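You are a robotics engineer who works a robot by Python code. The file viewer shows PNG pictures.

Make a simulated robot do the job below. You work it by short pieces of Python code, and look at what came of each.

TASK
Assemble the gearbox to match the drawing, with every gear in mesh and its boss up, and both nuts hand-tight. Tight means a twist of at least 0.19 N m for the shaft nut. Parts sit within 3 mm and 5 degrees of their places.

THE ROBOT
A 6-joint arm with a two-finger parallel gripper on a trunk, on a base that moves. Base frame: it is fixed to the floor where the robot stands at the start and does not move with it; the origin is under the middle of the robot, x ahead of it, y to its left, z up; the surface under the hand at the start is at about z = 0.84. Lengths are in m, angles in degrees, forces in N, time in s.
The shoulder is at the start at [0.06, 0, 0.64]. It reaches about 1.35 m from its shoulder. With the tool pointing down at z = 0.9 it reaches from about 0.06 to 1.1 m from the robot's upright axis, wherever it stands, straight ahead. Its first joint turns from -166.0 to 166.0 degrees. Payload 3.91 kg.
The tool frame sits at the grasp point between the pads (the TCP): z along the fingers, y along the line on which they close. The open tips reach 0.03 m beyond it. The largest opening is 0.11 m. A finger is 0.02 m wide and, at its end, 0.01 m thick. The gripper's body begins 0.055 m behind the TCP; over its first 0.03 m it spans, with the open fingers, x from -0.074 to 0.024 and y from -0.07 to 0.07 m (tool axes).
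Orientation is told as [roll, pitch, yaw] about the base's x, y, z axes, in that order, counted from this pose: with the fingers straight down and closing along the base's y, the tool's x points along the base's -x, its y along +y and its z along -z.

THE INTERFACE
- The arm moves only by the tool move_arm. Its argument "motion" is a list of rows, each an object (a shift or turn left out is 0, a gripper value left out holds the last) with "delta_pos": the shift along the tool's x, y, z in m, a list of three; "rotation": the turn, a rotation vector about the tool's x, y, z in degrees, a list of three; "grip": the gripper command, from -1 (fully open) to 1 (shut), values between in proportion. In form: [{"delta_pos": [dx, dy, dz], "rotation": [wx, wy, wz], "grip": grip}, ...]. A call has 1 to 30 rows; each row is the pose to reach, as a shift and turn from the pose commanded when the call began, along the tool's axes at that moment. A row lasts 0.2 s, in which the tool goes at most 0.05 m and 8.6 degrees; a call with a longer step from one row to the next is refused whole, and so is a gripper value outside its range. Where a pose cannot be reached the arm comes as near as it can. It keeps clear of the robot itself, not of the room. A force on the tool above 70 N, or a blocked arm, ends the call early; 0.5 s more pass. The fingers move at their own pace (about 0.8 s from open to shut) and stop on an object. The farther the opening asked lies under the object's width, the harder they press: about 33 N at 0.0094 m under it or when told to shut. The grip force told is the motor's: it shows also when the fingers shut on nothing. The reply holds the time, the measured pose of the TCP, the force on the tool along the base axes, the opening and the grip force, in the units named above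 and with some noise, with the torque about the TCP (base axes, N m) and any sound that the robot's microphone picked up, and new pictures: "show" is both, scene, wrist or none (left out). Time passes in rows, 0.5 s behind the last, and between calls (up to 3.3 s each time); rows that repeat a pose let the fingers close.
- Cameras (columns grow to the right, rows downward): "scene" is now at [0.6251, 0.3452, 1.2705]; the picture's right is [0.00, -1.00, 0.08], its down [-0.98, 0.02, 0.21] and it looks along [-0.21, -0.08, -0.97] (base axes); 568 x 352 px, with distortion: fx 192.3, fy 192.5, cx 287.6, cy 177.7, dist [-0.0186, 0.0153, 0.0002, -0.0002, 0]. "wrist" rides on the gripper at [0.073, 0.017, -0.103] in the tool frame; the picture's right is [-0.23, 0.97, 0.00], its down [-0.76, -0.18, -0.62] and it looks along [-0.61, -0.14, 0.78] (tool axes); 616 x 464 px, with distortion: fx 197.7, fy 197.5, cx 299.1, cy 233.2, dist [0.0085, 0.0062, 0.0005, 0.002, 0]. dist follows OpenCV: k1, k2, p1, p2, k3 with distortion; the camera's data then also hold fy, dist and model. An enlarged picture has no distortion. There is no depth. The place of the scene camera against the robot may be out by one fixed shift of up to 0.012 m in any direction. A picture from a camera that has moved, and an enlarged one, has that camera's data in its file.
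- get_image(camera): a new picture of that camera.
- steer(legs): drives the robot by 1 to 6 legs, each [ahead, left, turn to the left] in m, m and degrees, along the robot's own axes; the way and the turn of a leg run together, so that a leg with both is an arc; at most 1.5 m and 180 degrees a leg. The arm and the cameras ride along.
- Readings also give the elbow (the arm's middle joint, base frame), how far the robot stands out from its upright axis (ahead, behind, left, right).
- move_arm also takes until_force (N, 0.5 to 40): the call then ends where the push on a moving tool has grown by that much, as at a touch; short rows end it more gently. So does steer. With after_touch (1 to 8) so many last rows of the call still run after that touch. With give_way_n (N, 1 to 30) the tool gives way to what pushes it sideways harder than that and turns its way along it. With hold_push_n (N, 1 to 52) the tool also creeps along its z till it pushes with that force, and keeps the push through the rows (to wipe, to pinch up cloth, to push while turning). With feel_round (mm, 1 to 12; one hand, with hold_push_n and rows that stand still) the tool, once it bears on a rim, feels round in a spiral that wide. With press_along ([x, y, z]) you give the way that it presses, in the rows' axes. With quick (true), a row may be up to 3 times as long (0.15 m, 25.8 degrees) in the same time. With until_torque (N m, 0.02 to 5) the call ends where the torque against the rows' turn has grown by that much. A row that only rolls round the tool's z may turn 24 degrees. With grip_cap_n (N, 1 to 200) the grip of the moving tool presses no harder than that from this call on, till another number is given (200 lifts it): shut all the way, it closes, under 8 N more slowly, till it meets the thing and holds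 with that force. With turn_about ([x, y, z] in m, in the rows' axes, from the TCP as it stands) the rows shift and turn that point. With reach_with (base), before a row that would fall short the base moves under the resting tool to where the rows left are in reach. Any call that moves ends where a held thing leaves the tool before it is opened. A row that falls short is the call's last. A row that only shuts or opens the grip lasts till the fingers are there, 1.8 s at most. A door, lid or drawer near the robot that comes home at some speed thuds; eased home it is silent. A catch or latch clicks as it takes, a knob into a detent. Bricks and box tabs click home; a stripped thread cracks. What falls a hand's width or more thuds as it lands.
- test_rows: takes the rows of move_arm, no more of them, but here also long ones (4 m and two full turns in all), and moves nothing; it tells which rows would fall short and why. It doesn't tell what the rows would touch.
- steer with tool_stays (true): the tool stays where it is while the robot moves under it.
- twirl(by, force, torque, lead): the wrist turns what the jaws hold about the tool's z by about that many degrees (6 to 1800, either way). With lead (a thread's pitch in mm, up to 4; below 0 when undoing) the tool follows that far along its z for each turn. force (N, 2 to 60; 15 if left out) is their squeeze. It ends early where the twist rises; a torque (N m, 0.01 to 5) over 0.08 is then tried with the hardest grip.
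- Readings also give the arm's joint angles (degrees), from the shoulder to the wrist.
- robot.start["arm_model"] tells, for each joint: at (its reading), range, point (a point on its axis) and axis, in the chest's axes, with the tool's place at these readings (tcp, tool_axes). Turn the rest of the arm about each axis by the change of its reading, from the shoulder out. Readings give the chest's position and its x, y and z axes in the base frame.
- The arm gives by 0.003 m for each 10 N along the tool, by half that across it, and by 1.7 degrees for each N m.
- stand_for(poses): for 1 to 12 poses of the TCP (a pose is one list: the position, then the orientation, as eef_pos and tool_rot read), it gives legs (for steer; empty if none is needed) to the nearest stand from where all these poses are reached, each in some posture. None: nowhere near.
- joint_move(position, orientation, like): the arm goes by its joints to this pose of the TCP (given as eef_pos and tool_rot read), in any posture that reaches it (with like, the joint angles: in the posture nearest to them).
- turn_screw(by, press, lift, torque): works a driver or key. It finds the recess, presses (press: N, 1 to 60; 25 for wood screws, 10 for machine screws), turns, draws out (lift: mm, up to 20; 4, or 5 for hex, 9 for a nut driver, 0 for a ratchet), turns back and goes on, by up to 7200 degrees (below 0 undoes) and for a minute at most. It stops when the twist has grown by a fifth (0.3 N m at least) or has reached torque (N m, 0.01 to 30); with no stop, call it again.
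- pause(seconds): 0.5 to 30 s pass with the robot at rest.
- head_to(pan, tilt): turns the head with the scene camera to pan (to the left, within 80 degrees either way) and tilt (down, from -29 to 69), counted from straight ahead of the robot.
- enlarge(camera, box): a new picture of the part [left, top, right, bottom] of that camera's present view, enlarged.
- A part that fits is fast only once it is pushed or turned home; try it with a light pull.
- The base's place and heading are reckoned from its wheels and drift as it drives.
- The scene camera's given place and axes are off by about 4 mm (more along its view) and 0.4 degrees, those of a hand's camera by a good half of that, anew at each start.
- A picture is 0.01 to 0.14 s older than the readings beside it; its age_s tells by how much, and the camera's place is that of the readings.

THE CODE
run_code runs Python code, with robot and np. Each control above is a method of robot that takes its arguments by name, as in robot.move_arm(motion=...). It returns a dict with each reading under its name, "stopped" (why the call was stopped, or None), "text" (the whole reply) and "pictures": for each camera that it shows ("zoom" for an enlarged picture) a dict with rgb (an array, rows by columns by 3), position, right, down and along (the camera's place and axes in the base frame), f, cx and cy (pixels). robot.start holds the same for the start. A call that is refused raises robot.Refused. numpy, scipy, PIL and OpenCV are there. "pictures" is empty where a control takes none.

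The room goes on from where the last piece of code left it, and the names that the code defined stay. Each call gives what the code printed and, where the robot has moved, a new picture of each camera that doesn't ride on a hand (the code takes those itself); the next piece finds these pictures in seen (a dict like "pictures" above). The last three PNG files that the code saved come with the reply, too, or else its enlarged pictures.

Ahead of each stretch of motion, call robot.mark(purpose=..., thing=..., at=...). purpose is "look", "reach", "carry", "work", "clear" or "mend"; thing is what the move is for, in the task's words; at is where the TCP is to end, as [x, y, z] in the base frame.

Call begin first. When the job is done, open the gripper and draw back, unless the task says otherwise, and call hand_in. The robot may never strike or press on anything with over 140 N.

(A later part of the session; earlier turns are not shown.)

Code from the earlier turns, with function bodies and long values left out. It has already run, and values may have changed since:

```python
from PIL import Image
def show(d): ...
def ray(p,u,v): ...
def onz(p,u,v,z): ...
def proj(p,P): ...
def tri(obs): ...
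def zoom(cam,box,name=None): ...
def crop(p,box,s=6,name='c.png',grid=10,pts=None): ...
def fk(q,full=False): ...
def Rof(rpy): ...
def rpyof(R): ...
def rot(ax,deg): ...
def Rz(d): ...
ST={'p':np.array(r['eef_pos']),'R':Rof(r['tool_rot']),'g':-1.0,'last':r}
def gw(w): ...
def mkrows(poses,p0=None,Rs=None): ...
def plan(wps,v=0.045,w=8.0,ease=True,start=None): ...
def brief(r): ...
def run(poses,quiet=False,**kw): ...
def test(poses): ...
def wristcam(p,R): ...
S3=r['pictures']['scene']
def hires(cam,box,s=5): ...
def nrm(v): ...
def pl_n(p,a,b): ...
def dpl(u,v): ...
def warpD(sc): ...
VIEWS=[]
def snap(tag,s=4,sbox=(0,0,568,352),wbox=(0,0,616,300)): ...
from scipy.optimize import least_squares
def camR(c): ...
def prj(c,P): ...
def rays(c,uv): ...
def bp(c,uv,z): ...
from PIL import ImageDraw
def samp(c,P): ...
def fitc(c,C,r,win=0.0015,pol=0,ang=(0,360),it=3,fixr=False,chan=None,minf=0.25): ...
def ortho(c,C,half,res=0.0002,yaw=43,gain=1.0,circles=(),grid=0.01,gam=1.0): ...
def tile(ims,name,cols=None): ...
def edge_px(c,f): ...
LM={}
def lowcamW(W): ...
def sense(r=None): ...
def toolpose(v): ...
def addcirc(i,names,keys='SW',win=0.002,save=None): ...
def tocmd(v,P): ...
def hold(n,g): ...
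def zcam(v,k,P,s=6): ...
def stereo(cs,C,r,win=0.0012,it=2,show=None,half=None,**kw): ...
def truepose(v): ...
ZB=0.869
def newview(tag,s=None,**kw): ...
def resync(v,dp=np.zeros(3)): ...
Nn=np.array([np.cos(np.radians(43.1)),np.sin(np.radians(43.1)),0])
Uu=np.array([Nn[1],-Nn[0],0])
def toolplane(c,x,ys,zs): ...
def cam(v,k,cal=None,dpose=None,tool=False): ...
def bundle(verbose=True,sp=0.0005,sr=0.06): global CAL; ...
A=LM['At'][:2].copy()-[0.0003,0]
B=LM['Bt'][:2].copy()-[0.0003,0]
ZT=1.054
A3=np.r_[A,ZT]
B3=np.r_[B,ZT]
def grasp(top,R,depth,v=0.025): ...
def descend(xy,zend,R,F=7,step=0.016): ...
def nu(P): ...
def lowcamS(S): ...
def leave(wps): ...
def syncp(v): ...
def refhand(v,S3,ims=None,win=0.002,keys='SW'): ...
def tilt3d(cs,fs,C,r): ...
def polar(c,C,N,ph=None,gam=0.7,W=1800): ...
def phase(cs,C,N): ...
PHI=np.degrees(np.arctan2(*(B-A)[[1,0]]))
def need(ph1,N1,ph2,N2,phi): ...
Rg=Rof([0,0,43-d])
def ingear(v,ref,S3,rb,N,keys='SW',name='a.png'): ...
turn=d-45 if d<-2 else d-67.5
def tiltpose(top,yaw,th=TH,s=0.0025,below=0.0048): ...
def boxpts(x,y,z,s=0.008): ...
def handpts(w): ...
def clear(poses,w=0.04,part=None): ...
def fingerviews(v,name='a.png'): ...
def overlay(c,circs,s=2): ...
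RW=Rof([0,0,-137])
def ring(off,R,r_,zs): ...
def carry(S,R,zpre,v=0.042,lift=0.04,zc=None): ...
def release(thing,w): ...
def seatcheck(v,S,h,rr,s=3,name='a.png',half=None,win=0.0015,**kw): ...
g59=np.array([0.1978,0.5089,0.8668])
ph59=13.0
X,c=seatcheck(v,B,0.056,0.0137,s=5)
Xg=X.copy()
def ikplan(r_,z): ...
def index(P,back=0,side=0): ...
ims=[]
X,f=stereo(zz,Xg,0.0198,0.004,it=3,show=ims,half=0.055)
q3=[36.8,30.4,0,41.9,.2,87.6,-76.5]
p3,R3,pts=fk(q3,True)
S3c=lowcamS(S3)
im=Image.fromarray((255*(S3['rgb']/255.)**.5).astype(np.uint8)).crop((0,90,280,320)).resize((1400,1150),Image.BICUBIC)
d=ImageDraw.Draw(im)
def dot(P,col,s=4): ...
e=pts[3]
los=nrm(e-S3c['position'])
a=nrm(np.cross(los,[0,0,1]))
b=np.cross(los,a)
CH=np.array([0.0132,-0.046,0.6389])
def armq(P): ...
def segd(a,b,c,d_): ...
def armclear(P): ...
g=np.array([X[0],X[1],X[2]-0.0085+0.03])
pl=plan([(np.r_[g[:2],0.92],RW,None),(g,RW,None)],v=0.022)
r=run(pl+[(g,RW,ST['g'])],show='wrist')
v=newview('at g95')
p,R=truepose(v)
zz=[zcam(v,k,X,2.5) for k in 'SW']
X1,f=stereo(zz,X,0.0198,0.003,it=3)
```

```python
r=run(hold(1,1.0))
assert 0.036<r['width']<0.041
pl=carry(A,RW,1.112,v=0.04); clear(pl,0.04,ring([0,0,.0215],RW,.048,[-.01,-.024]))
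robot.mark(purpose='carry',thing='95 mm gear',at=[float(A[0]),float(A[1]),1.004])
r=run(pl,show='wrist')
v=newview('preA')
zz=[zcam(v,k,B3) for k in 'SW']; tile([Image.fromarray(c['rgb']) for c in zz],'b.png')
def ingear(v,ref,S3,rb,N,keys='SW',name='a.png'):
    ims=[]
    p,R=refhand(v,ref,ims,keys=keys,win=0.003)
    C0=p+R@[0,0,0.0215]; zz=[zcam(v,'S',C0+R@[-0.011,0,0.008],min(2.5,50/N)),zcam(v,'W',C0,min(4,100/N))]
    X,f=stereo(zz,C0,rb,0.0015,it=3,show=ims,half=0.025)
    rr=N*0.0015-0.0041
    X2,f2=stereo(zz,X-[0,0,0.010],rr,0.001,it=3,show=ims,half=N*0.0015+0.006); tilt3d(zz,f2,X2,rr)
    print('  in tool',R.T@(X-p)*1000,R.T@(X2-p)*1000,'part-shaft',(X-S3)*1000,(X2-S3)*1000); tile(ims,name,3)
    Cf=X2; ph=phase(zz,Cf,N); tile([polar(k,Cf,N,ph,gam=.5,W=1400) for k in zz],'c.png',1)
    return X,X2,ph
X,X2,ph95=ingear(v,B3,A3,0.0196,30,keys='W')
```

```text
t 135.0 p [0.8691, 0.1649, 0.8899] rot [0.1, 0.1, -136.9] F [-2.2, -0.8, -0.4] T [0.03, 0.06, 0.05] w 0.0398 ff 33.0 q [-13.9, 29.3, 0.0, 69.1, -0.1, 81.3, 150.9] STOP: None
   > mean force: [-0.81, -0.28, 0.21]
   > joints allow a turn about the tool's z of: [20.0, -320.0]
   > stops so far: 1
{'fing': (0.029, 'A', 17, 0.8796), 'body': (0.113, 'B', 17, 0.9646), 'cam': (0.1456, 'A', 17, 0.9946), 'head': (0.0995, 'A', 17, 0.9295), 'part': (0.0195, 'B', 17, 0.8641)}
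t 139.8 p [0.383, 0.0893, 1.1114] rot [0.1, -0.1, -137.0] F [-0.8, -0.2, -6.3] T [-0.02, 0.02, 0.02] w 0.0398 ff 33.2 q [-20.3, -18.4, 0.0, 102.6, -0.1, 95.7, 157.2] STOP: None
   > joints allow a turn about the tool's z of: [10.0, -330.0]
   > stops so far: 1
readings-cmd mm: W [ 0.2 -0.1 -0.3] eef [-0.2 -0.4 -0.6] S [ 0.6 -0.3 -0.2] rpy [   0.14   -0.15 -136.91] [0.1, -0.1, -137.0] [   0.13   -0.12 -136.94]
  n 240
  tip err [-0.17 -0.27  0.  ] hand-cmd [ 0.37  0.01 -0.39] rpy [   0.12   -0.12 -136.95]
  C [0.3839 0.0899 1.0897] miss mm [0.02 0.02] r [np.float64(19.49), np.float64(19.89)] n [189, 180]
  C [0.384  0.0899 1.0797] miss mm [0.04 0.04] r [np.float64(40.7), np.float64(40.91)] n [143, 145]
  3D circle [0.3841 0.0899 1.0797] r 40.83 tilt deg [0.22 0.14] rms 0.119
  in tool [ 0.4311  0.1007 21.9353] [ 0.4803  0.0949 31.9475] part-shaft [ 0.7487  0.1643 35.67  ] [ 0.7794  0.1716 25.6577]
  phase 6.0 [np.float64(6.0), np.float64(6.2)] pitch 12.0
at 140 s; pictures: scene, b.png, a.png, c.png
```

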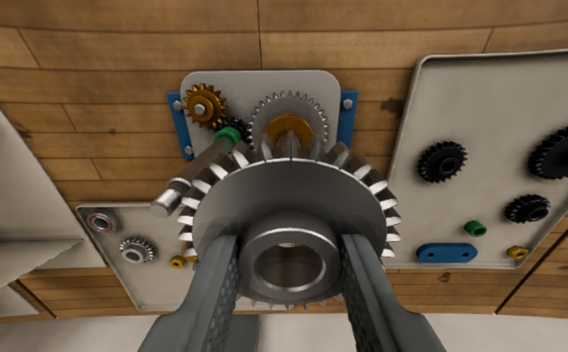

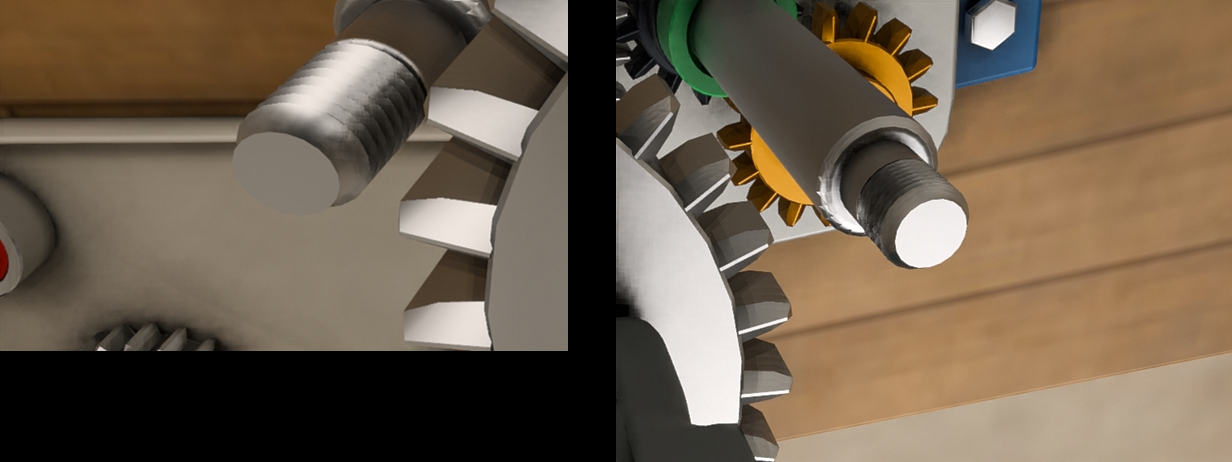

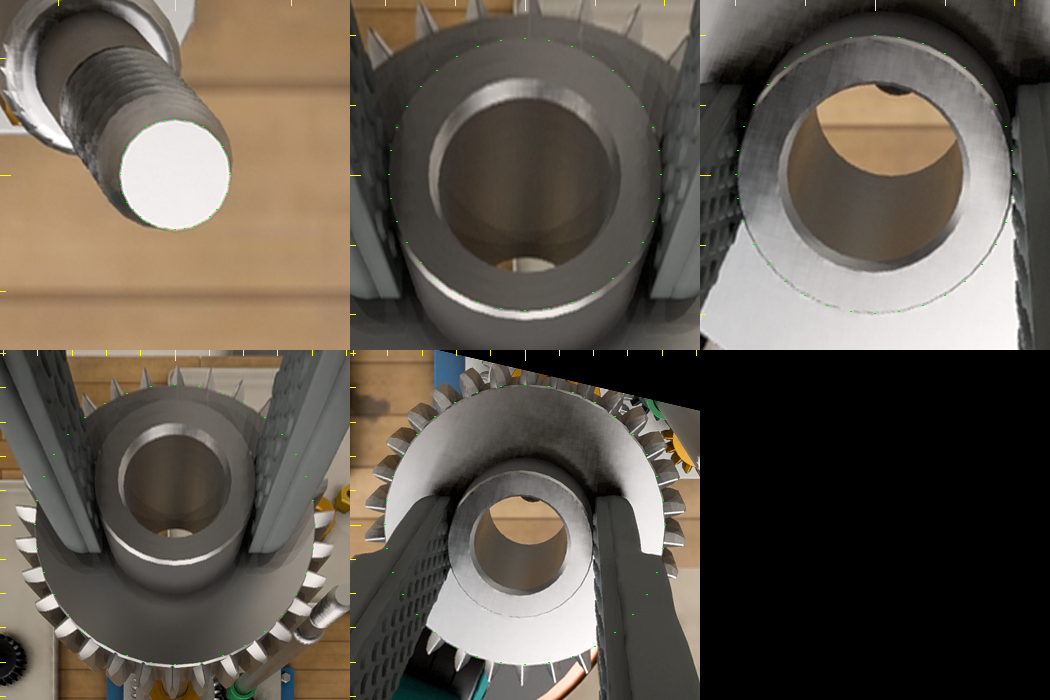

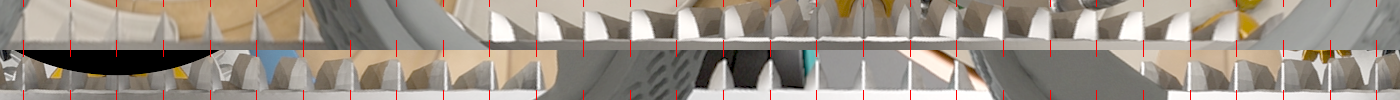

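```python
xy=ST['p'][:2]-((X+X2)/2-A3)[:2]
r=descend(xy,1.004,RW,F=8)
assert not r['stopped']
v=release('95 mm gear',0.05)
X,c=seatcheck(v,A,0.070,0.0409,s=2,half=0.06)
ph95=phase(c,X,30); tile([polar(k,X,30,ph95) for k in c],'c.png',1)
assert abs(X[2]-ZB-0.070)<0.002
d=need(ph95,30,ph59,18,PHI); 
turn=d-20*np.ceil((d+44)/20); yg=-137-turn; print(d,turn,yg)
Rg=Rof([0,0,yg])
robot.mark(purpose='reach',thing='59 mm gear',at=[float(g59[0]),float(g59[1]),0.888])
pl=leave([([0.355,0.165,1.125],Rof([0,0,-137-turn*.25]),gw(0.046)),([0.225,0.445,1.03],Rof([0,0,-137-turn*.9]),gw(0.042)),(g59+[0,0,0.068],Rg,gw(0.042))])
clear(pl[3:],0.05); test(pl)
r=run(pl,show='wrist')
v=newview('pre g59'); ims=[]
zz=[zcam(v,k,g59,3) for k in 'SW']
X,f=stereo(zz,g59,0.0147,0.003,it=3,show=ims,half=0.04); tile(ims,'b.png'); print(X-truepose(v)[0])
ph59=phase(zz,X-[0,0,.010],18)
```

```text
t 145.1 p [0.3828, 0.0893, 1.0032] rot [0.0, 0.0, -137.0] F [0.2, 1.6, -7.2] T [0.02, 0.0, 0.03] w 0.0391 ff 32.6 q [-20.2, -19.4, 0.0, 114.7, -0.1, 84.7, 157.2] STOP: stopped in row 7: the force on the tool changed by as much as was asked; the commanded pose now lies on the row's line, as far along as the tool got
   > joints allow a turn about the tool's z of: [10.0, -330.0]
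   > stops so far: 1
   > stopped in row 7: the force on the tool changed by as much as was asked; the commanded pose now lies on the row's line, as far along as the tool got
Traceback (most recent call last):
  File "code80", line 4, in <module>
    assert not r['stopped']
           ^^^^^^^^^^^^^^^^
AssertionError
at 145 s; pictures: scene
```

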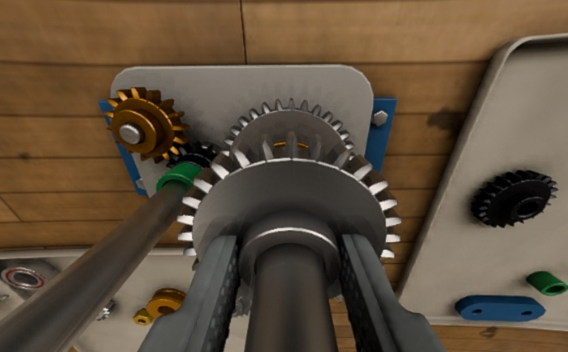

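```python
ST['R']=RW.copy()
v=release('95 mm gear',0.05)
X,c=seatcheck(v,A,0.070,0.0409,s=2,half=0.06)
ph95=phase(c,X,30); tile([polar(k,X,30,ph95) for k in c],'c.png',1)
assert abs(X[2]-ZB-0.070)<0.002
syncp(v)
d=need(ph95,30,ph59,18,PHI); 
turn=d-20*np.ceil((d+44)/20); yg=-137-turn; print(d,turn,yg)
Rg=Rof([0,0,yg])
robot.mark(purpose='reach',thing='59 mm gear',at=[float(g59[0]),float(g59[1]),0.888])
pl=leave([([0.355,0.165,1.125],Rof([0,0,-137-turn*.25]),gw(0.046)),([0.225,0.445,1.03],Rof([0,0,-137-turn*.9]),gw(0.042)),(g59+[0,0,0.068],Rg,gw(0.042))])
clear(pl[3:],0.05); test(pl)
r=run(pl,show='wrist')
v=newview('pre g59'); ims=[]
zz=[zcam(v,k,g59,3) for k in 'SW']
X,f=stereo(zz,g59,0.0147,0.003,it=3,show=ims,half=0.04); tile(ims,'b.png'); print(X-truepose(v)[0])
ph59=phase(zz,X-[0,0,.010],18)
```

```text
t 145.6 p [0.3817, 0.0887, 1.0038] rot [0.0, 0.0, -137.0] F [-1.0, 0.9, 0.7] T [0.03, -0.02, 0.02] w 0.0505 ff 0.1 q [-20.2, -19.5, 0.0, 114.7, 0.0, 84.8, 157.2] STOP: None
   > mean force: [0.66, 0.58, -2.07]
   > joints allow a turn about the tool's z of: [10.0, -330.0]
   > stops so far: 1
readings-cmd mm: W [-2.1 -1.6  1.2] eef [-1.1 -0.6  0.6] S [-1.1 -1.   1.3] rpy [   0.02   -0.16 -137.02] [0.0, 0.0, -137.0] [   0.05   -0.11 -136.94]
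  C [0.3833 0.0896 0.9389] miss mm [0.1 0.1] r [np.float64(40.79), np.float64(40.91)] n [150, 151]
  seat error mm [ 0.13 -0.14 -0.08]
  phase 5.8 [np.float64(5.8), np.float64(5.8)] pitch 12.0
1.7999910336082081 -58.20000896639179 -78.79999103360821
{'fing': (0.0363, 'A', 0, 0.9048), 'body': (0.1213, 'A', 0, 0.9898), 'cam': (0.1588, 'A', 0, 1.0198), 'head': (0.0938, 'A', 1, 0.9547)}
16 every row is in reach
t 149.4 p [0.1992, 0.5099, 0.9364] rot [0.1, 0.0, -78.8] F [0.6, 0.2, 0.0] T [0.0, 0.0, -0.01] w 0.0429 ff 0.1 q [-71.4, -0.2, 0.0, 104.5, -0.2, 75.5, 150.3] STOP: None
   > joints allow a turn about the tool's z of: [20.0, -320.0]
   > stops so far: 1
readings-cmd mm: W [1.5 1.  0.9] eef [1.4 1.  1.6] S [1.  1.2 0.9] rpy [  0.22  -0.04 -78.69] [0.1, 0.0, -78.8] [  0.24  -0.06 -78.76]
  C [0.1984 0.5094 0.867 ] miss mm [0.05 0.05] r [np.float64(15.07), np.float64(14.77)] n [221, 164]
[-0.0007 -0.0005 -0.0689]
  phase 13.33 [np.float64(13.67), np.float64(17.0)] pitch 20.0
at 149 s; pictures: scene, a.png, c.png, b.png
```

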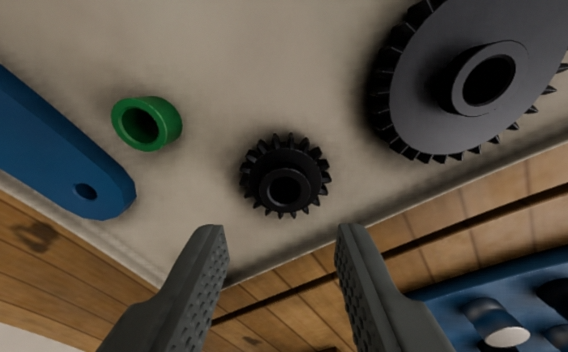

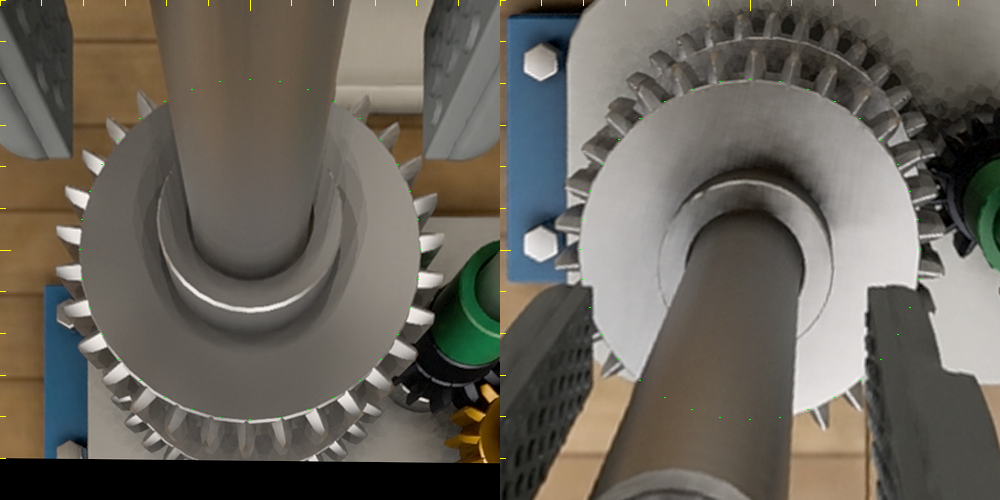

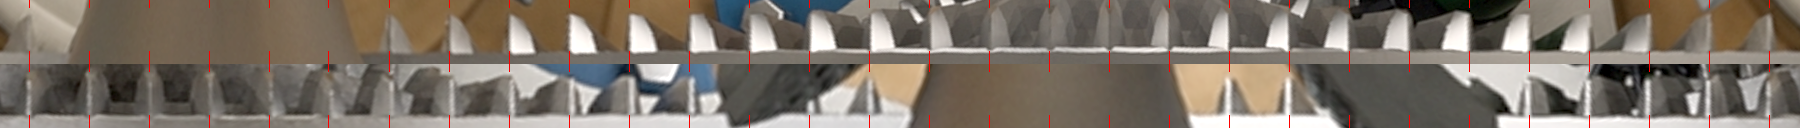

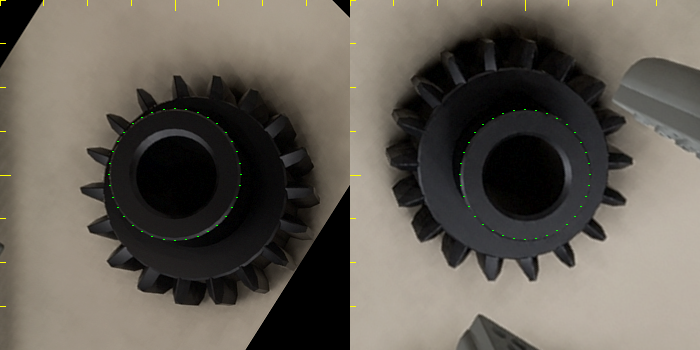

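```python
Xs=X.copy(); ims=[]
g89=np.array([0.119,0.4375,0.8668]); cw=zcam(v,'W',g89,2.5)
f=fitc(cw,g89-[0,0,.010],0.0379,0.003,it=4); print('g89',f['C'],f['r'],f['n']); g89=f['C']+[0,0,.010]
ph89=phase([cw],g89-[0,0,.010],28); ims.append(ortho(cw,g89-[0,0,.01],0.05,0.00025,gam=.6))
nut2=np.array([0.2465,0.62,0.8548]); zz=[zcam(v,k,nut2,5) for k in 'SW']; ims+=[ortho(k,nut2,0.04,0.0002,gam=.8) for k in zz]; tile(ims,'d.png')
syncp(v)
r=grasp(Xs,Rg,0.0082)
assert 0.027<r['width']<0.031
pl=carry(B,RW,1.112); clear(pl,0.03,ring([0,0,.0215],RW,.03,[-.01,-.024]))
robot.mark(purpose='carry',thing='59 mm gear',at=[float(B[0]),float(B[1]),1.006])
r=run(pl,show='wrist')
v=newview('preB'); X,X2,ph59=ingear(v,A3,B3,0.0147,18)
Cf=np.r_[A,ZB+0.070]; c=[zcam(v,k,Cf,2.5) for k in 'SW']; ph95=phase(c,Cf,30); d=need(ph95,30,ph59,18,PHI); print('turn',d)
```

```text
g89 [0.1192 0.4361 0.8568] 0.03781034179070699 100
  phase 3.86 [np.float64(3.86)] pitch 12.86
t 150.9 p [0.1998, 0.5102, 0.8885] rot [0.0, -0.1, -78.8] F [0.0, 1.7, 0.4] T [0.04, 0.05, 0.0] w 0.029 ff 32.6 q [-71.4, 0.8, 0.0, 108.5, -0.1, 70.6, 150.2] STOP: None
   > mean force: [-0.01, 0.57, 0.08]
   > joints allow a turn about the tool's z of: [20.0, -320.0]
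   > stops so far: 1
{'fing': (0.0287, 'B', 17, 0.8809), 'body': (0.113, 'B', 17, 0.9659), 'cam': (0.1463, 'B', 17, 0.9959), 'head': (0.1012, 'B', 17, 0.9308), 'part': (0.0244, 'B', 17, 0.8654)}
t 155.1 p [0.4311, 0.0362, 1.1129] rot [0.0, -0.1, -137.0] F [-0.7, 0.1, -0.9] T [0.01, 0.02, 0.02] w 0.029 ff 33.0 q [-11.3, -15.4, 0.0, 100.3, -0.1, 95.1, 148.3] STOP: None
   > joints allow a turn about the tool's z of: [20.0, -320.0]
   > stops so far: 1
readings-cmd mm: W [-1.7 -2.1 -0.9] eef [-1.1 -0.8  0.9] S [-1.1 -1.2  0.3] rpy [   0.06   -0.09 -136.95] [0.0, -0.1, -137.0] [   0.04   -0.16 -136.97]
  C [0.3835 0.0891 1.0541] miss mm [0.02 0.02] r [4.72, 4.72] n [185, 240]
  tip err [ 0.32 -0.54  0.06] hand-cmd [-1.6  -0.85  0.05] rpy [   0.03   -0.12 -136.97]
  C [0.4301 0.0357 1.091 ] miss mm [0.03 0.03] r [np.float64(15.03), np.float64(14.95)] n [194, 187]
  C [0.4301 0.0356 1.0814] miss mm [0.06 0.06] r [np.float64(22.5), np.float64(22.68)] n [104, 128]
  3D circle [0.4301 0.0357 1.0815] r 22.62 tilt deg [0.26 0.11] rms 0.104
  in tool [-0.6363  0.069  21.0973] [-0.6675  0.0527 30.6664] part-shaft [-2.0424 -1.3714 36.957 ] [-2.0869 -1.3985 27.388 ]
  phase 15.0 [np.float64(14.67), np.float64(15.0)] pitch 20.0
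  phase 6.6 [np.float64(6.6), np.float64(6.6)] pitch 12.0
turn -1.533342299725149
at 155 s; pictures: scene, d.png, a.png, c.png
```

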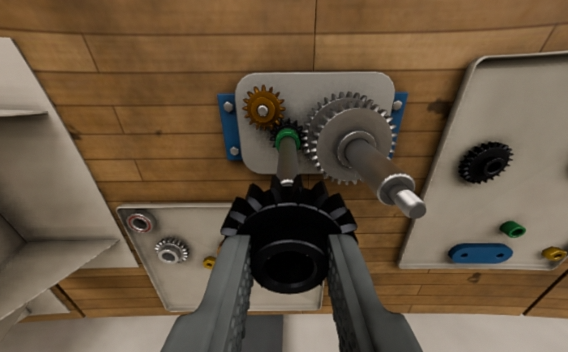

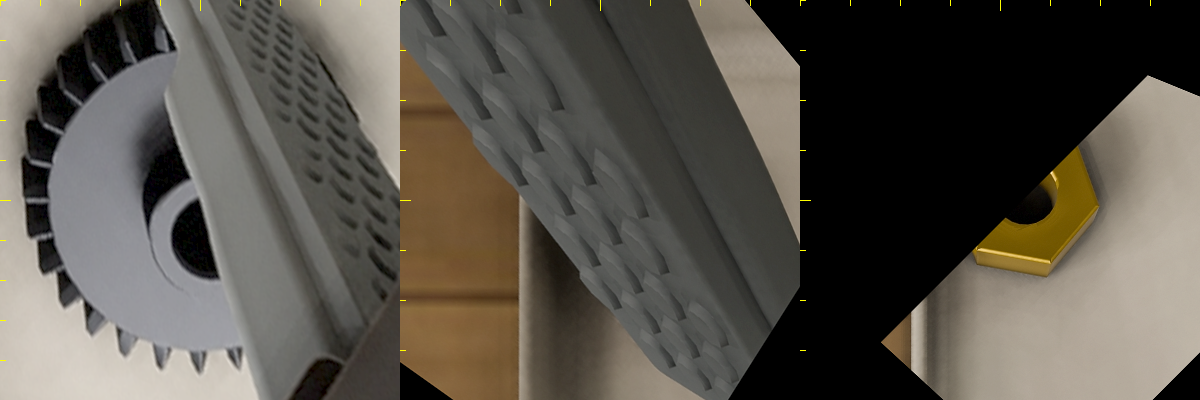

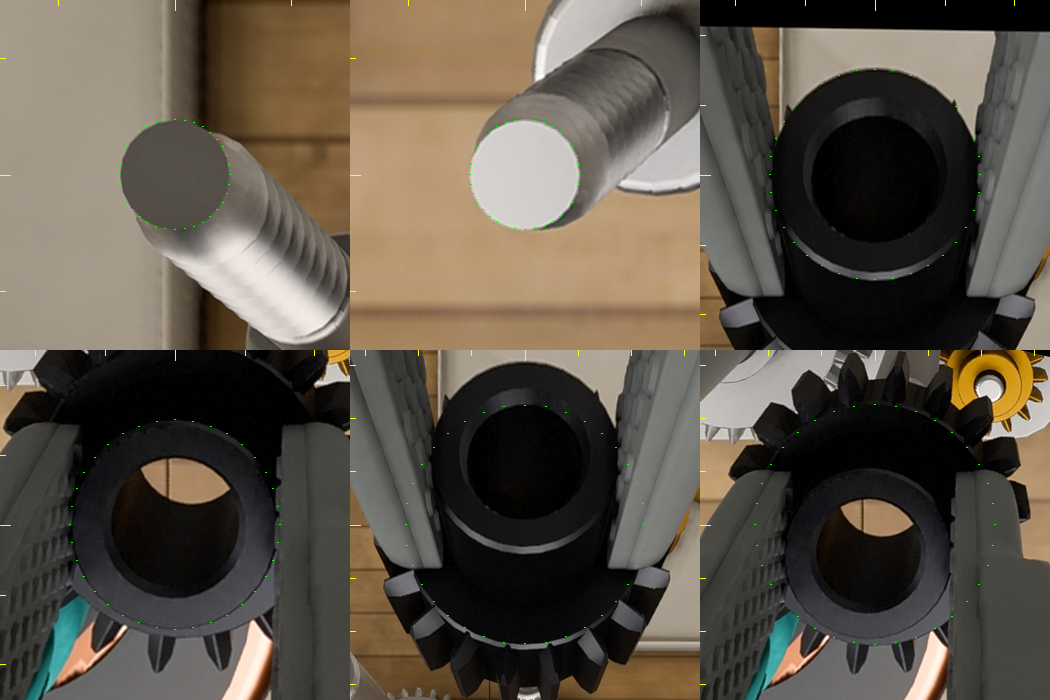

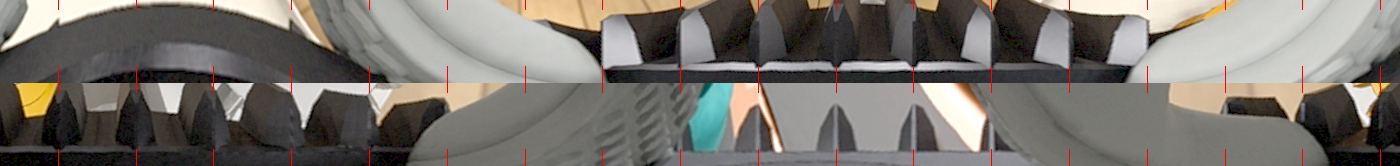

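```python
Rp=Rof([0,0,-138]); xy=ST['p'][:2]-((X+X2)/2-B3)[:2]
r=descend(xy,1.006,Rp,F=8,step=0.014)
assert not r['stopped']
v=release('59 mm gear',0.04)
X,c=seatcheck(v,B,0.080,0.0148,s=3,half=0.045)
```

```text
t 160.0 p [0.433, 0.0369, 1.0059] rot [0.0, 0.3, -137.9] F [-0.2, -2.3, -1.9] T [-0.02, -0.02, 0.04] w 0.029 ff 32.8 q [-11.4, -16.2, 0.0, 112.0, 0.1, 83.8, 149.2] STOP: None
   > joints allow a turn about the tool's z of: [20.0, -320.0]
   > stops so far: 1
t 160.6 p [0.4329, 0.039, 1.0059] rot [0.0, 0.2, -137.9] F [-0.3, 0.9, -0.2] T [0.0, -0.03, -0.03] w 0.0402 ff 0.1 q [-11.5, -16.0, 0.0, 112.0, 0.1, 83.8, 149.4] STOP: None
   > mean force: [-0.31, -1.53, -0.69]
   > joints allow a turn about the tool's z of: [20.0, -320.0]
   > stops so far: 1
readings-cmd mm: W [-1.  -0.1 -0.8] eef [-1.3  0.6 -0.1] S [-1.1  0.2 -0.6] rpy [  -0.01    0.18 -137.81] [0.0, 0.2, -137.9] [   0.05    0.1  -137.81]
  C [0.4329 0.0371 0.9489] miss mm [0.01 0.01] r [np.float64(15.08), np.float64(14.69)] n [177, 142]
  seat error mm [ 0.71  0.05 -0.13]
at 161 s; pictures: scene, a.png
```

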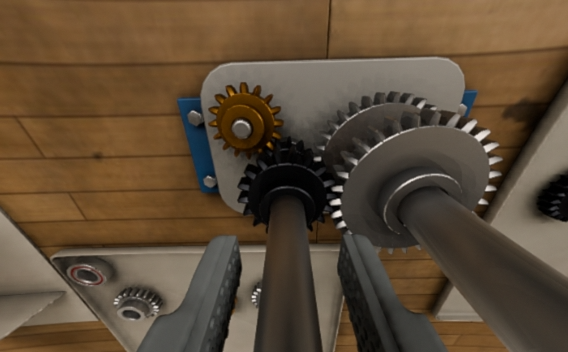

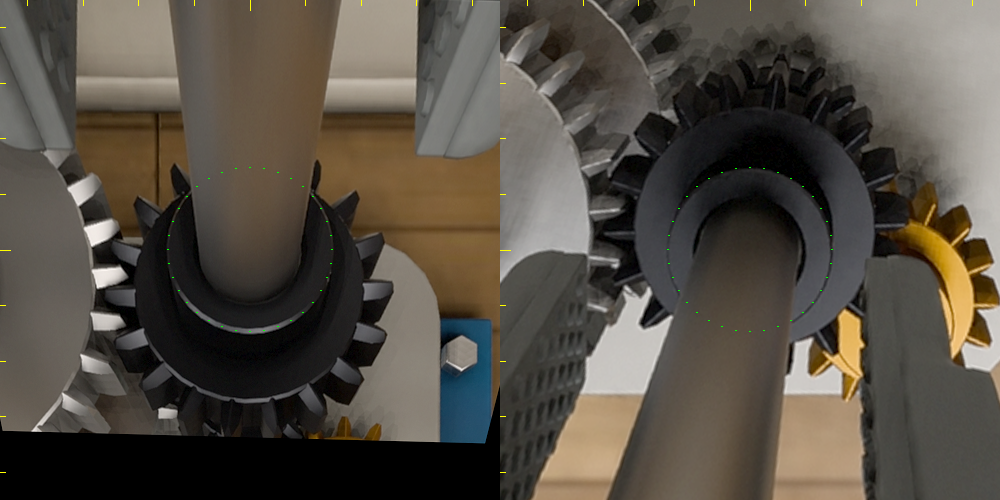

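```python
g83=LM['g83'][:3]+[0.0005,0,0.0005]
robot.mark(purpose='reach',thing='83 mm gear',at=[float(g83[0]),float(g83[1]),0.888])
pl=leave([([0.48,0.07,1.12],RW,gw(0.046)),([0.60,0.168,1.04],RW,gw(0.052)),(g83+[0,0,0.068],RW,gw(0.052))])
clear(pl[3:],0.05); test(pl)
r=run(pl,show='wrist')
v=newview('pre g83'); ims=[]
zz=[zcam(v,k,g83,2.2) for k in 'SW']
X,f=stereo(zz,g83,0.0198,0.003,it=3,show=ims,half=0.05); tile(ims,'b.png'); print(X-truepose(v)[0])
assert min(x['n'] for x in f)>130 and abs(X[2]-0.867)<0.0015 and not r['stopped']
syncp(v)
r=grasp(X,RW,0.0082)
assert 0.036<r['width']<0.041
pl=carry(A,RW,1.112,v=0.04); clear(pl,0.04,ring([0,0,.0215],RW,.042,[-.01,-.024]))
robot.mark(purpose='carry',thing='83 mm gear',at=[float(A[0]),float(A[1]),1.006])
r=run(pl,show='wrist')
v=newview('preA'); X,X2,ph83=ingear(v,B3,A3,0.0196,26)
```

```text
{'fing': (0.0564, 'B', 0, 0.9047), 'body': (0.1132, 'A', 2, 0.9897), 'cam': (0.1763, 'B', 0, 1.0197), 'head': (0.0795, 'B', 1, 0.9547)}
11 every row is in reach
t 163.4 p [0.6206, 0.187, 0.9355] rot [0.0, -0.1, -137.0] F [0.1, 0.6, 0.3] T [0.01, 0.0, 0.0] w 0.0521 ff 0.1 q [-21.1, 5.8, 0.0, 97.6, -0.2, 76.3, 158.2] STOP: None
   > joints allow a turn about the tool's z of: [10.0, -330.0]
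   > stops so far: 1
readings-cmd mm: W [-1.3  1.  -0.5] eef [0.4 1.2 0.8] S [-0.7  1.1  0.2] rpy [   0.09   -0.13 -137.  ] [0.0, -0.1, -137.0] [   0.19   -0.06 -137.03]
  C [0.6205 0.186  0.8668] miss mm [0.08 0.08] r [np.float64(20.01), np.float64(20.03)] n [222, 181]
[ 0.0008 -0.0009 -0.0682]
t 165.3 p [0.6204, 0.186, 0.889] rot [-0.1, -0.2, -137.0] F [-0.2, -1.6, 0.3] T [0.03, 0.01, -0.03] w 0.0391 ff 32.7 q [-21.0, 6.8, 0.0, 101.4, -0.1, 71.7, 158.1] STOP: None
   > mean force: [-0.07, -0.04, 1.56]
   > joints allow a turn about the tool's z of: [10.0, -330.0]
   > stops so far: 1
{'fing': (0.029, 'A', 12, 0.8791), 'body': (0.1122, 'A', 4, 0.9641), 'cam': (0.1456, 'A', 12, 0.9941), 'head': (0.088, 'B', 0, 0.929), 'part': (0.0244, 'B', 12, 0.8636)}
t 167.6 p [0.5304, 0.1472, 1.1185] rot [0.0, -0.2, -137.2] F [0.7, 0.5, 0.3] T [0.01, 0.04, 0.01] w 0.0 ff 24.8 q [-20.6, -3.4, 0.0, 88.5, -0.1, 94.8, 157.7] STOP: stopped in row 10: the held thing left the tool; the commanded pose is now the measured one
   > joints allow a turn about the tool's z of: [10.0, -330.0]
   > stops so far: 1
   > stopped in row 10: the held thing left the tool; the commanded pose is now the measured one
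readings-cmd mm: W [-0.5  0.2  1.4] eef [0. 0. 0.] S [0.  0.5 1. ] rpy [   0.04   -0.25 -136.91] [0.0, -0.2, -137.2] [   0.08   -0.23 -137.02]
  C [0.4289 0.032  1.048 ] miss mm [0.08 0.08] r [4.72, 4.72] n [0, 154]
  tip err [-3.28 -5.04 -6.02] hand-cmd [3.12 5.28 6.81] rpy [   0.04   -0.23 -137.04]
  C [0.5339 0.1534 1.1044] miss mm [0.32 0.32] r [np.float64(19.48), np.float64(19.32)] n [119, 69]
  C [0.5334 0.1524 1.0945] miss mm [0.05 0.05] r [np.float64(35.11), np.float64(34.81)] n [108, 109]
  3D circle [0.5334 0.1523 1.0944] r 34.9 tilt deg [-0.25 -0.22] rms 0.184
  in tool [ 0.9449 -0.4169 20.899 ] [-0.0398 -0.0416 30.8506] part-shaft [150.6925  63.6702  50.4054] [150.2036  62.6925  40.4581]
  phase 5.77 [np.float64(5.54), np.float64(11.31)] pitch 13.85
at 168 s; pictures: scene, b.png, a.png, c.png
```

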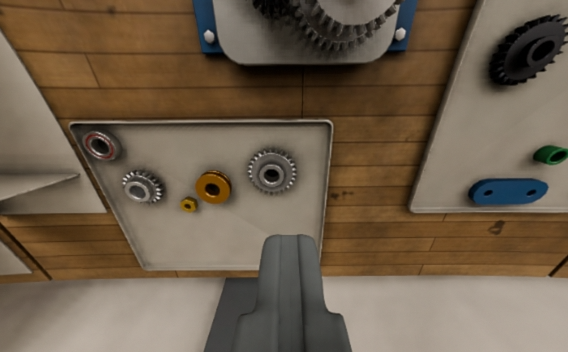

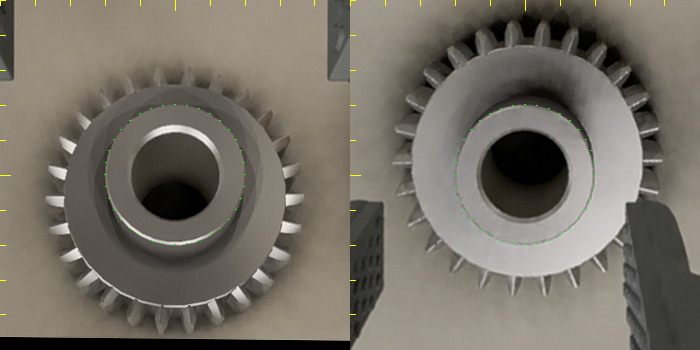

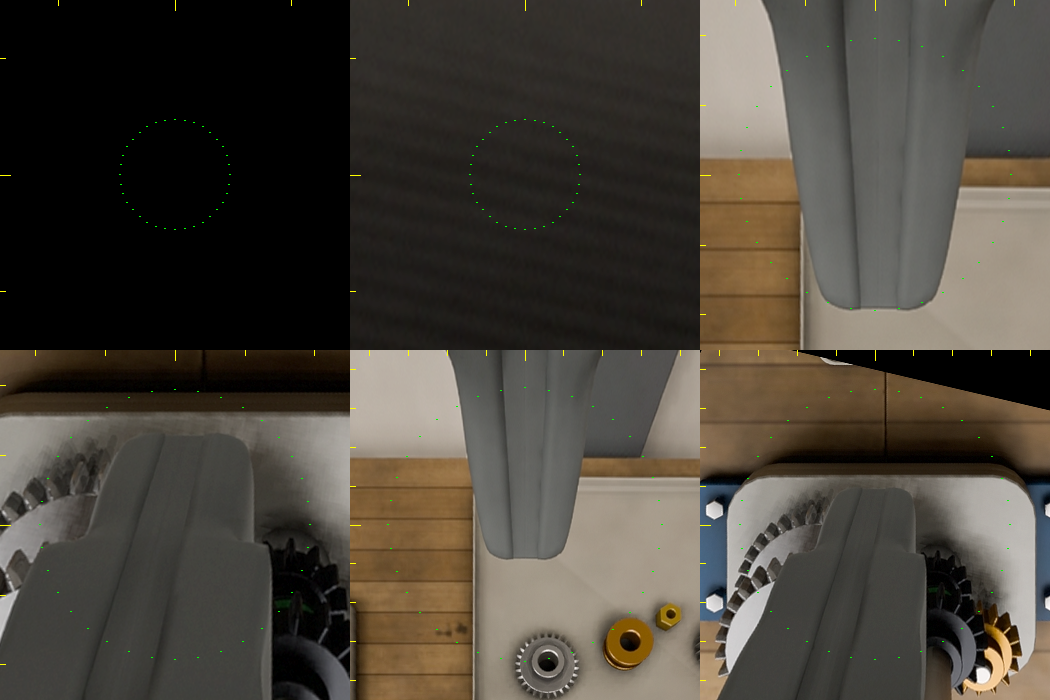

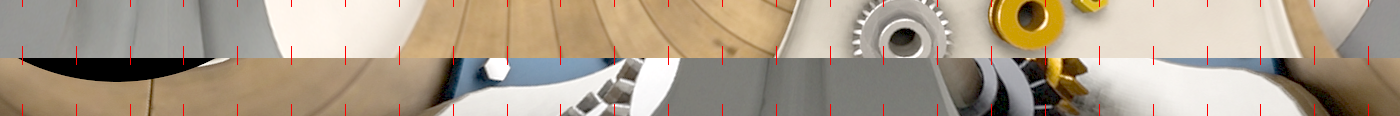

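```python
v=newview('after slip'); ims=[]; G0=np.array([0.6205,0.186,0.8668])
zz=[zcam(v,k,G0,4) for k in 'SW']
tile([Image.fromarray(c['rgb']) for c in zz],'b.png')
f=fitc(zz[0],G0,0.0199,0.006,it=5); print(f['C'],f['r'],f['n'],(f['C']-G0)*1000)
G1=f['C']; ph=phase(zz[:1],G1-[0,0,.01],26)
c0=[cam(VIEWS[0],k) for k in 'SW']; print('before',phase(c0,LM['g83'][:3]-[0,0,.01],26))
tile([ortho(zz[0],G1-[0,0,.01],0.06,0.0002),ortho(c0[0],LM['g83'][:3]-[0,0,.01],0.06,0.0002)],'a.png')
for p_,R_,g_ in pl: print(p_.round(4))
```

```text
readings-cmd mm: W [-0.5  0.2  1.4] eef [0. 0. 0.] S [0.  0.5 1. ] rpy [   0.04   -0.25 -136.91] [0.0, -0.2, -137.2] [   0.08   -0.23 -137.02]
[0.6223 0.1846 0.8668] 0.018051730878092382 96 [ 1.7533 -1.3644  0.    ]
  phase 11.31 [np.float64(11.31)] pitch 13.85
  phase 9.0 [np.float64(9.0), np.float64(8.77)] pitch 13.85
before 9.0
[0.6205 0.186  0.9091]
[0.6187 0.1852 0.9462]
[0.6063 0.1802 0.9809]
[0.5886 0.1731 1.0129]
[0.5706 0.1657 1.0447]
[0.5548 0.1593 1.0778]
[0.5379 0.1525 1.1104]
[0.5149 0.1431 1.1378]
[0.4811 0.1294 1.1418]
[0.4465 0.1154 1.141 ]
[0.412  0.1014 1.1393]
[0.3832 0.0897 1.1288]
[0.3832 0.0897 1.112 ]
at 168 s; pictures: b.png, a.png
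```

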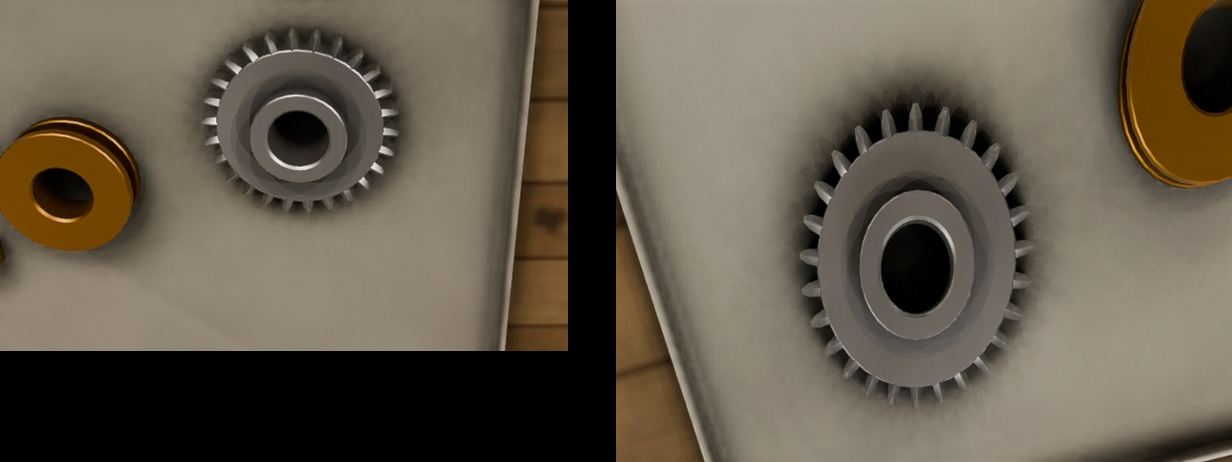

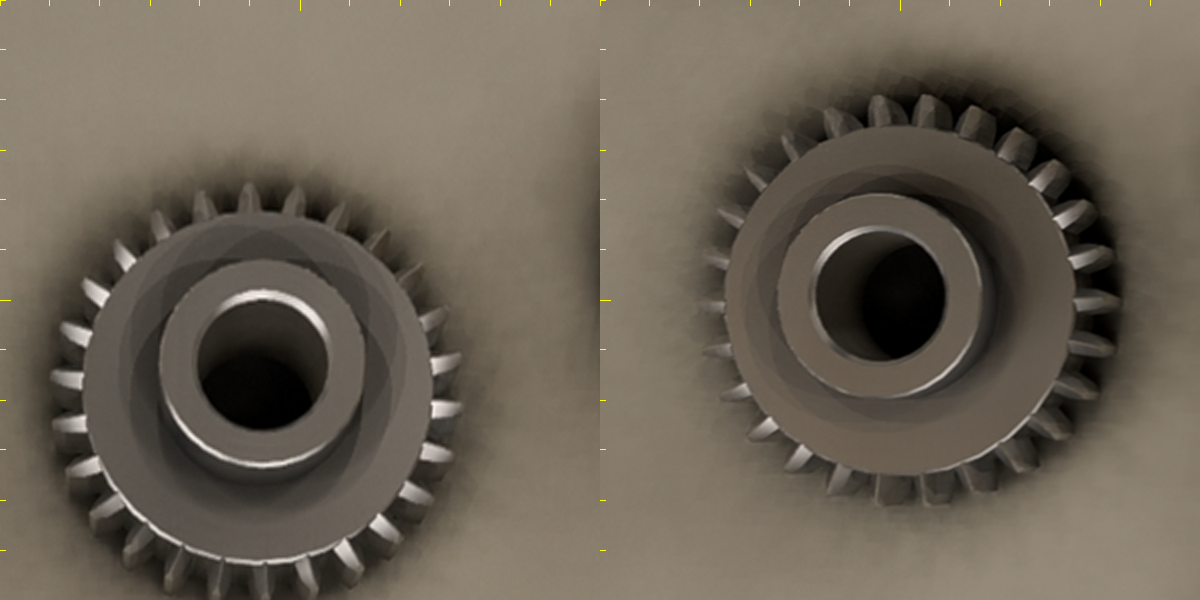

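```python
G1=G1+Uu*(-0.0084)+Nn*(-0.0175); ims=[]
zz=[zcam(v,k,G1,4) for k in 'SW']
X2,f=stereo(zz,G1-[0,0,.01],0.0349,0.002,it=3,show=ims,half=0.09); tile(ims,'a.png')
ph83=phase(zz[:1],X2,26); tile([polar(k,X2,26,ph83) for k in zz],'c.png',1)
def gapyaw(ph,N,near):
    P=360/N; return near+((ph+P/2-90-near+P/2)%P-P/2)
yg=gapyaw(ph83,26,-113); print(yg,nu(X2))
print('left rim',nu(bp(cam(v,'S'),(330,160),0.851)) if False else nu(bp(zz[0],(527,130),0.851)))
```

```text
C [0.6032 0.1786 0.8575] miss mm [0.09 0.09] r [np.float64(35.18), np.float64(35.21)] n [189, 182]
  phase 3.46 [np.float64(3.46)] pitch 13.85
-107.3076923076923 [0.5625 0.2817 0.8575]
left rim [0.5491 0.1814 0.851 ]
at 168 s; pictures: a.png, c.png
```

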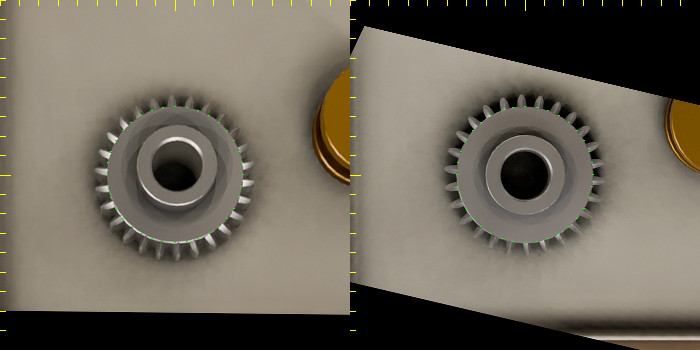

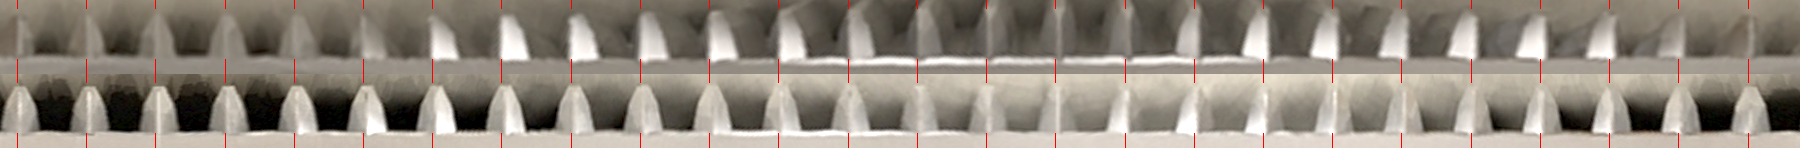

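```python
yg=gapyaw(3.9,26,-113); Rg=Rof([0,0,yg]); top=X2+[0,0,0.0095]
ST['R']=RW.copy(); syncp(v)
robot.mark(purpose='mend',thing='83 mm gear',at=[float(top[0]),float(top[1]),0.875])
pl=plan([(top+[-0.015,-0.006,0.15],Rof([0,0,yg-8]),gw(0.094)),(top+[0,0,0.055],Rg,gw(0.094))],v=0.04); clear(pl,0.094)
r=run(pl,show='wrist')
def pregear(v,top,N,name='b.png',win=0.002):
    ims=[]; rr=N*0.0015-0.004
    zz=[zcam(v,'S',top-[0,0,.01],min(3,52/N)),zcam(v,'W',top-[0,0,.01],min(4,85/N))]
    X2,f=stereo(zz,top-[0,0,.01],rr,win,it=3,show=ims,half=N*0.0015+0.025); tile(ims,name)
    ph=phase(zz,X2,N); tile([polar(k,X2,N,ph,gam=.6,W=1400) for k in zz],'c.png',1); print('  rel',(X2-truepose(v)[0])*1000)
    return X2,ph
v=newview('pre g83b'); X2,ph83=pregear(v,top,26)
```

```text
{'fing': (0.1351, 'A', 0, 0.892), 'body': (0.1077, 'A', 2, 0.977), 'cam': (0.234, 'B', 0, 1.007), 'head': (0.0806, 'B', 6, 0.9419)}
t 169.5 p [0.602, 0.1805, 0.9235] rot [0.1, 0.0, -107.0] F [1.1, 0.5, -0.4] T [0.01, 0.02, 0.01] w 0.0938 ff 0.1 q [-21.0, 4.3, 0.0, 100.7, -0.1, 74.9, 127.9] STOP: None
   > joints allow a turn about the tool's z of: [40.0, -300.0]
   > stops so far: 1
readings-cmd mm: W [-0.5  0.8  0.5] eef [-1.2  1.9  1.5] S [-0.7  0.1  1. ] rpy [   0.03   -0.23 -106.79] [0.1, 0.0, -107.0] [   0.06   -0.16 -106.82]
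  C [0.6037 0.1795 0.8573] miss mm [0.15 0.15] r [np.float64(34.8), np.float64(34.95)] n [152, 218]
  phase 3.92 [np.float64(3.92), np.float64(3.92)] pitch 13.85
  rel [  1.22    -0.0867 -65.7268]
at 169 s; pictures: scene, b.png, c.png
```

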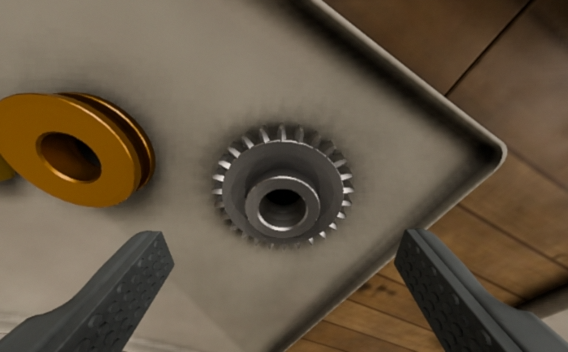

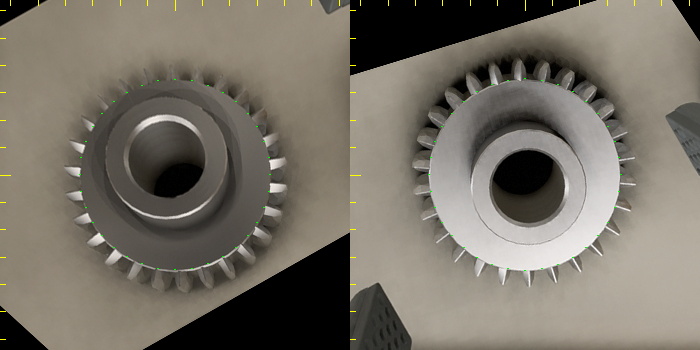

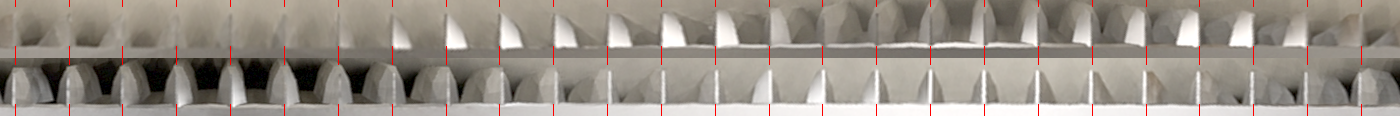

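```python
def gripgear(v,X2,R,N,depth=0.0118):
    syncp(v)
    r=grasp(X2,R,depth,v=0.02)
    assert abs(r['width']-(N*0.003+0.004))<0.003 and not r['stopped']
    r=run(plan([(ST['p']+[0,0,0.03],R,None)],v=0.016),show='wrist')
    assert not r['stopped']
    v=newview('lifted'); p,R_=truepose(v); C0=p+R_@[0,0,0.03-depth]
    cw=zcam(v,'W',C0,min(4,85/N)); cs_=zcam(v,'S',C0+R_@[-.012,0,0],min(2.5,40/N)); ims=[]
    X,f=stereo([cs_,cw],C0,N*0.0015-0.004,0.0015,it=3,show=ims,half=N*0.0015+0.01); tilt3d([cs_,cw],f,X,N*0.0015-0.004); tile(ims,'a.png')
    off=R_.T@(X-p); print('  face in tool',off*1000); return off
off=gripgear(v,X2,Rg,26)
```

```text
t 171.5 p [0.6034, 0.1786, 0.8758] rot [0.1, -0.1, -107.0] F [-1.0, -0.4, 1.2] T [0.02, -0.11, -0.02] w 0.0826 ff 33.7 q [-20.9, 5.4, 0.0, 104.4, -0.2, 70.1, 127.9] STOP: None
   > mean force: [0.37, -0.28, 0.83]
   > joints allow a turn about the tool's z of: [40.0, -300.0]
   > stops so far: 1
t 172.6 p [0.6041, 0.1791, 0.905] rot [0.1, -0.1, -107.0] F [0.4, 0.2, -4.6] T [0.0, -0.02, 0.01] w 0.0826 ff 33.0 q [-20.9, 4.7, 0.0, 102.0, -0.2, 73.1, 127.9] STOP: None
   > joints allow a turn about the tool's z of: [40.0, -300.0]
   > stops so far: 1
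readings-cmd mm: W [-0.1 -1.  -0.5] eef [ 0.4 -0.4 -0.5] S [ 0.4 -0.9 -0.5] rpy [  -0.01   -0.22 -106.81] [0.1, -0.1, -107.0] [   0.08   -0.27 -106.86]
  C [0.604  0.1785 0.8867] miss mm [0.11 0.11] r [np.float64(34.76), np.float64(34.92)] n [136, 217]
  3D circle [0.604  0.1785 0.8867] r 34.87 tilt deg [0.17 0.27] rms 0.121
  face in tool [-0.1189  0.1058 18.3154]
at 173 s; pictures: scene, a.png
```

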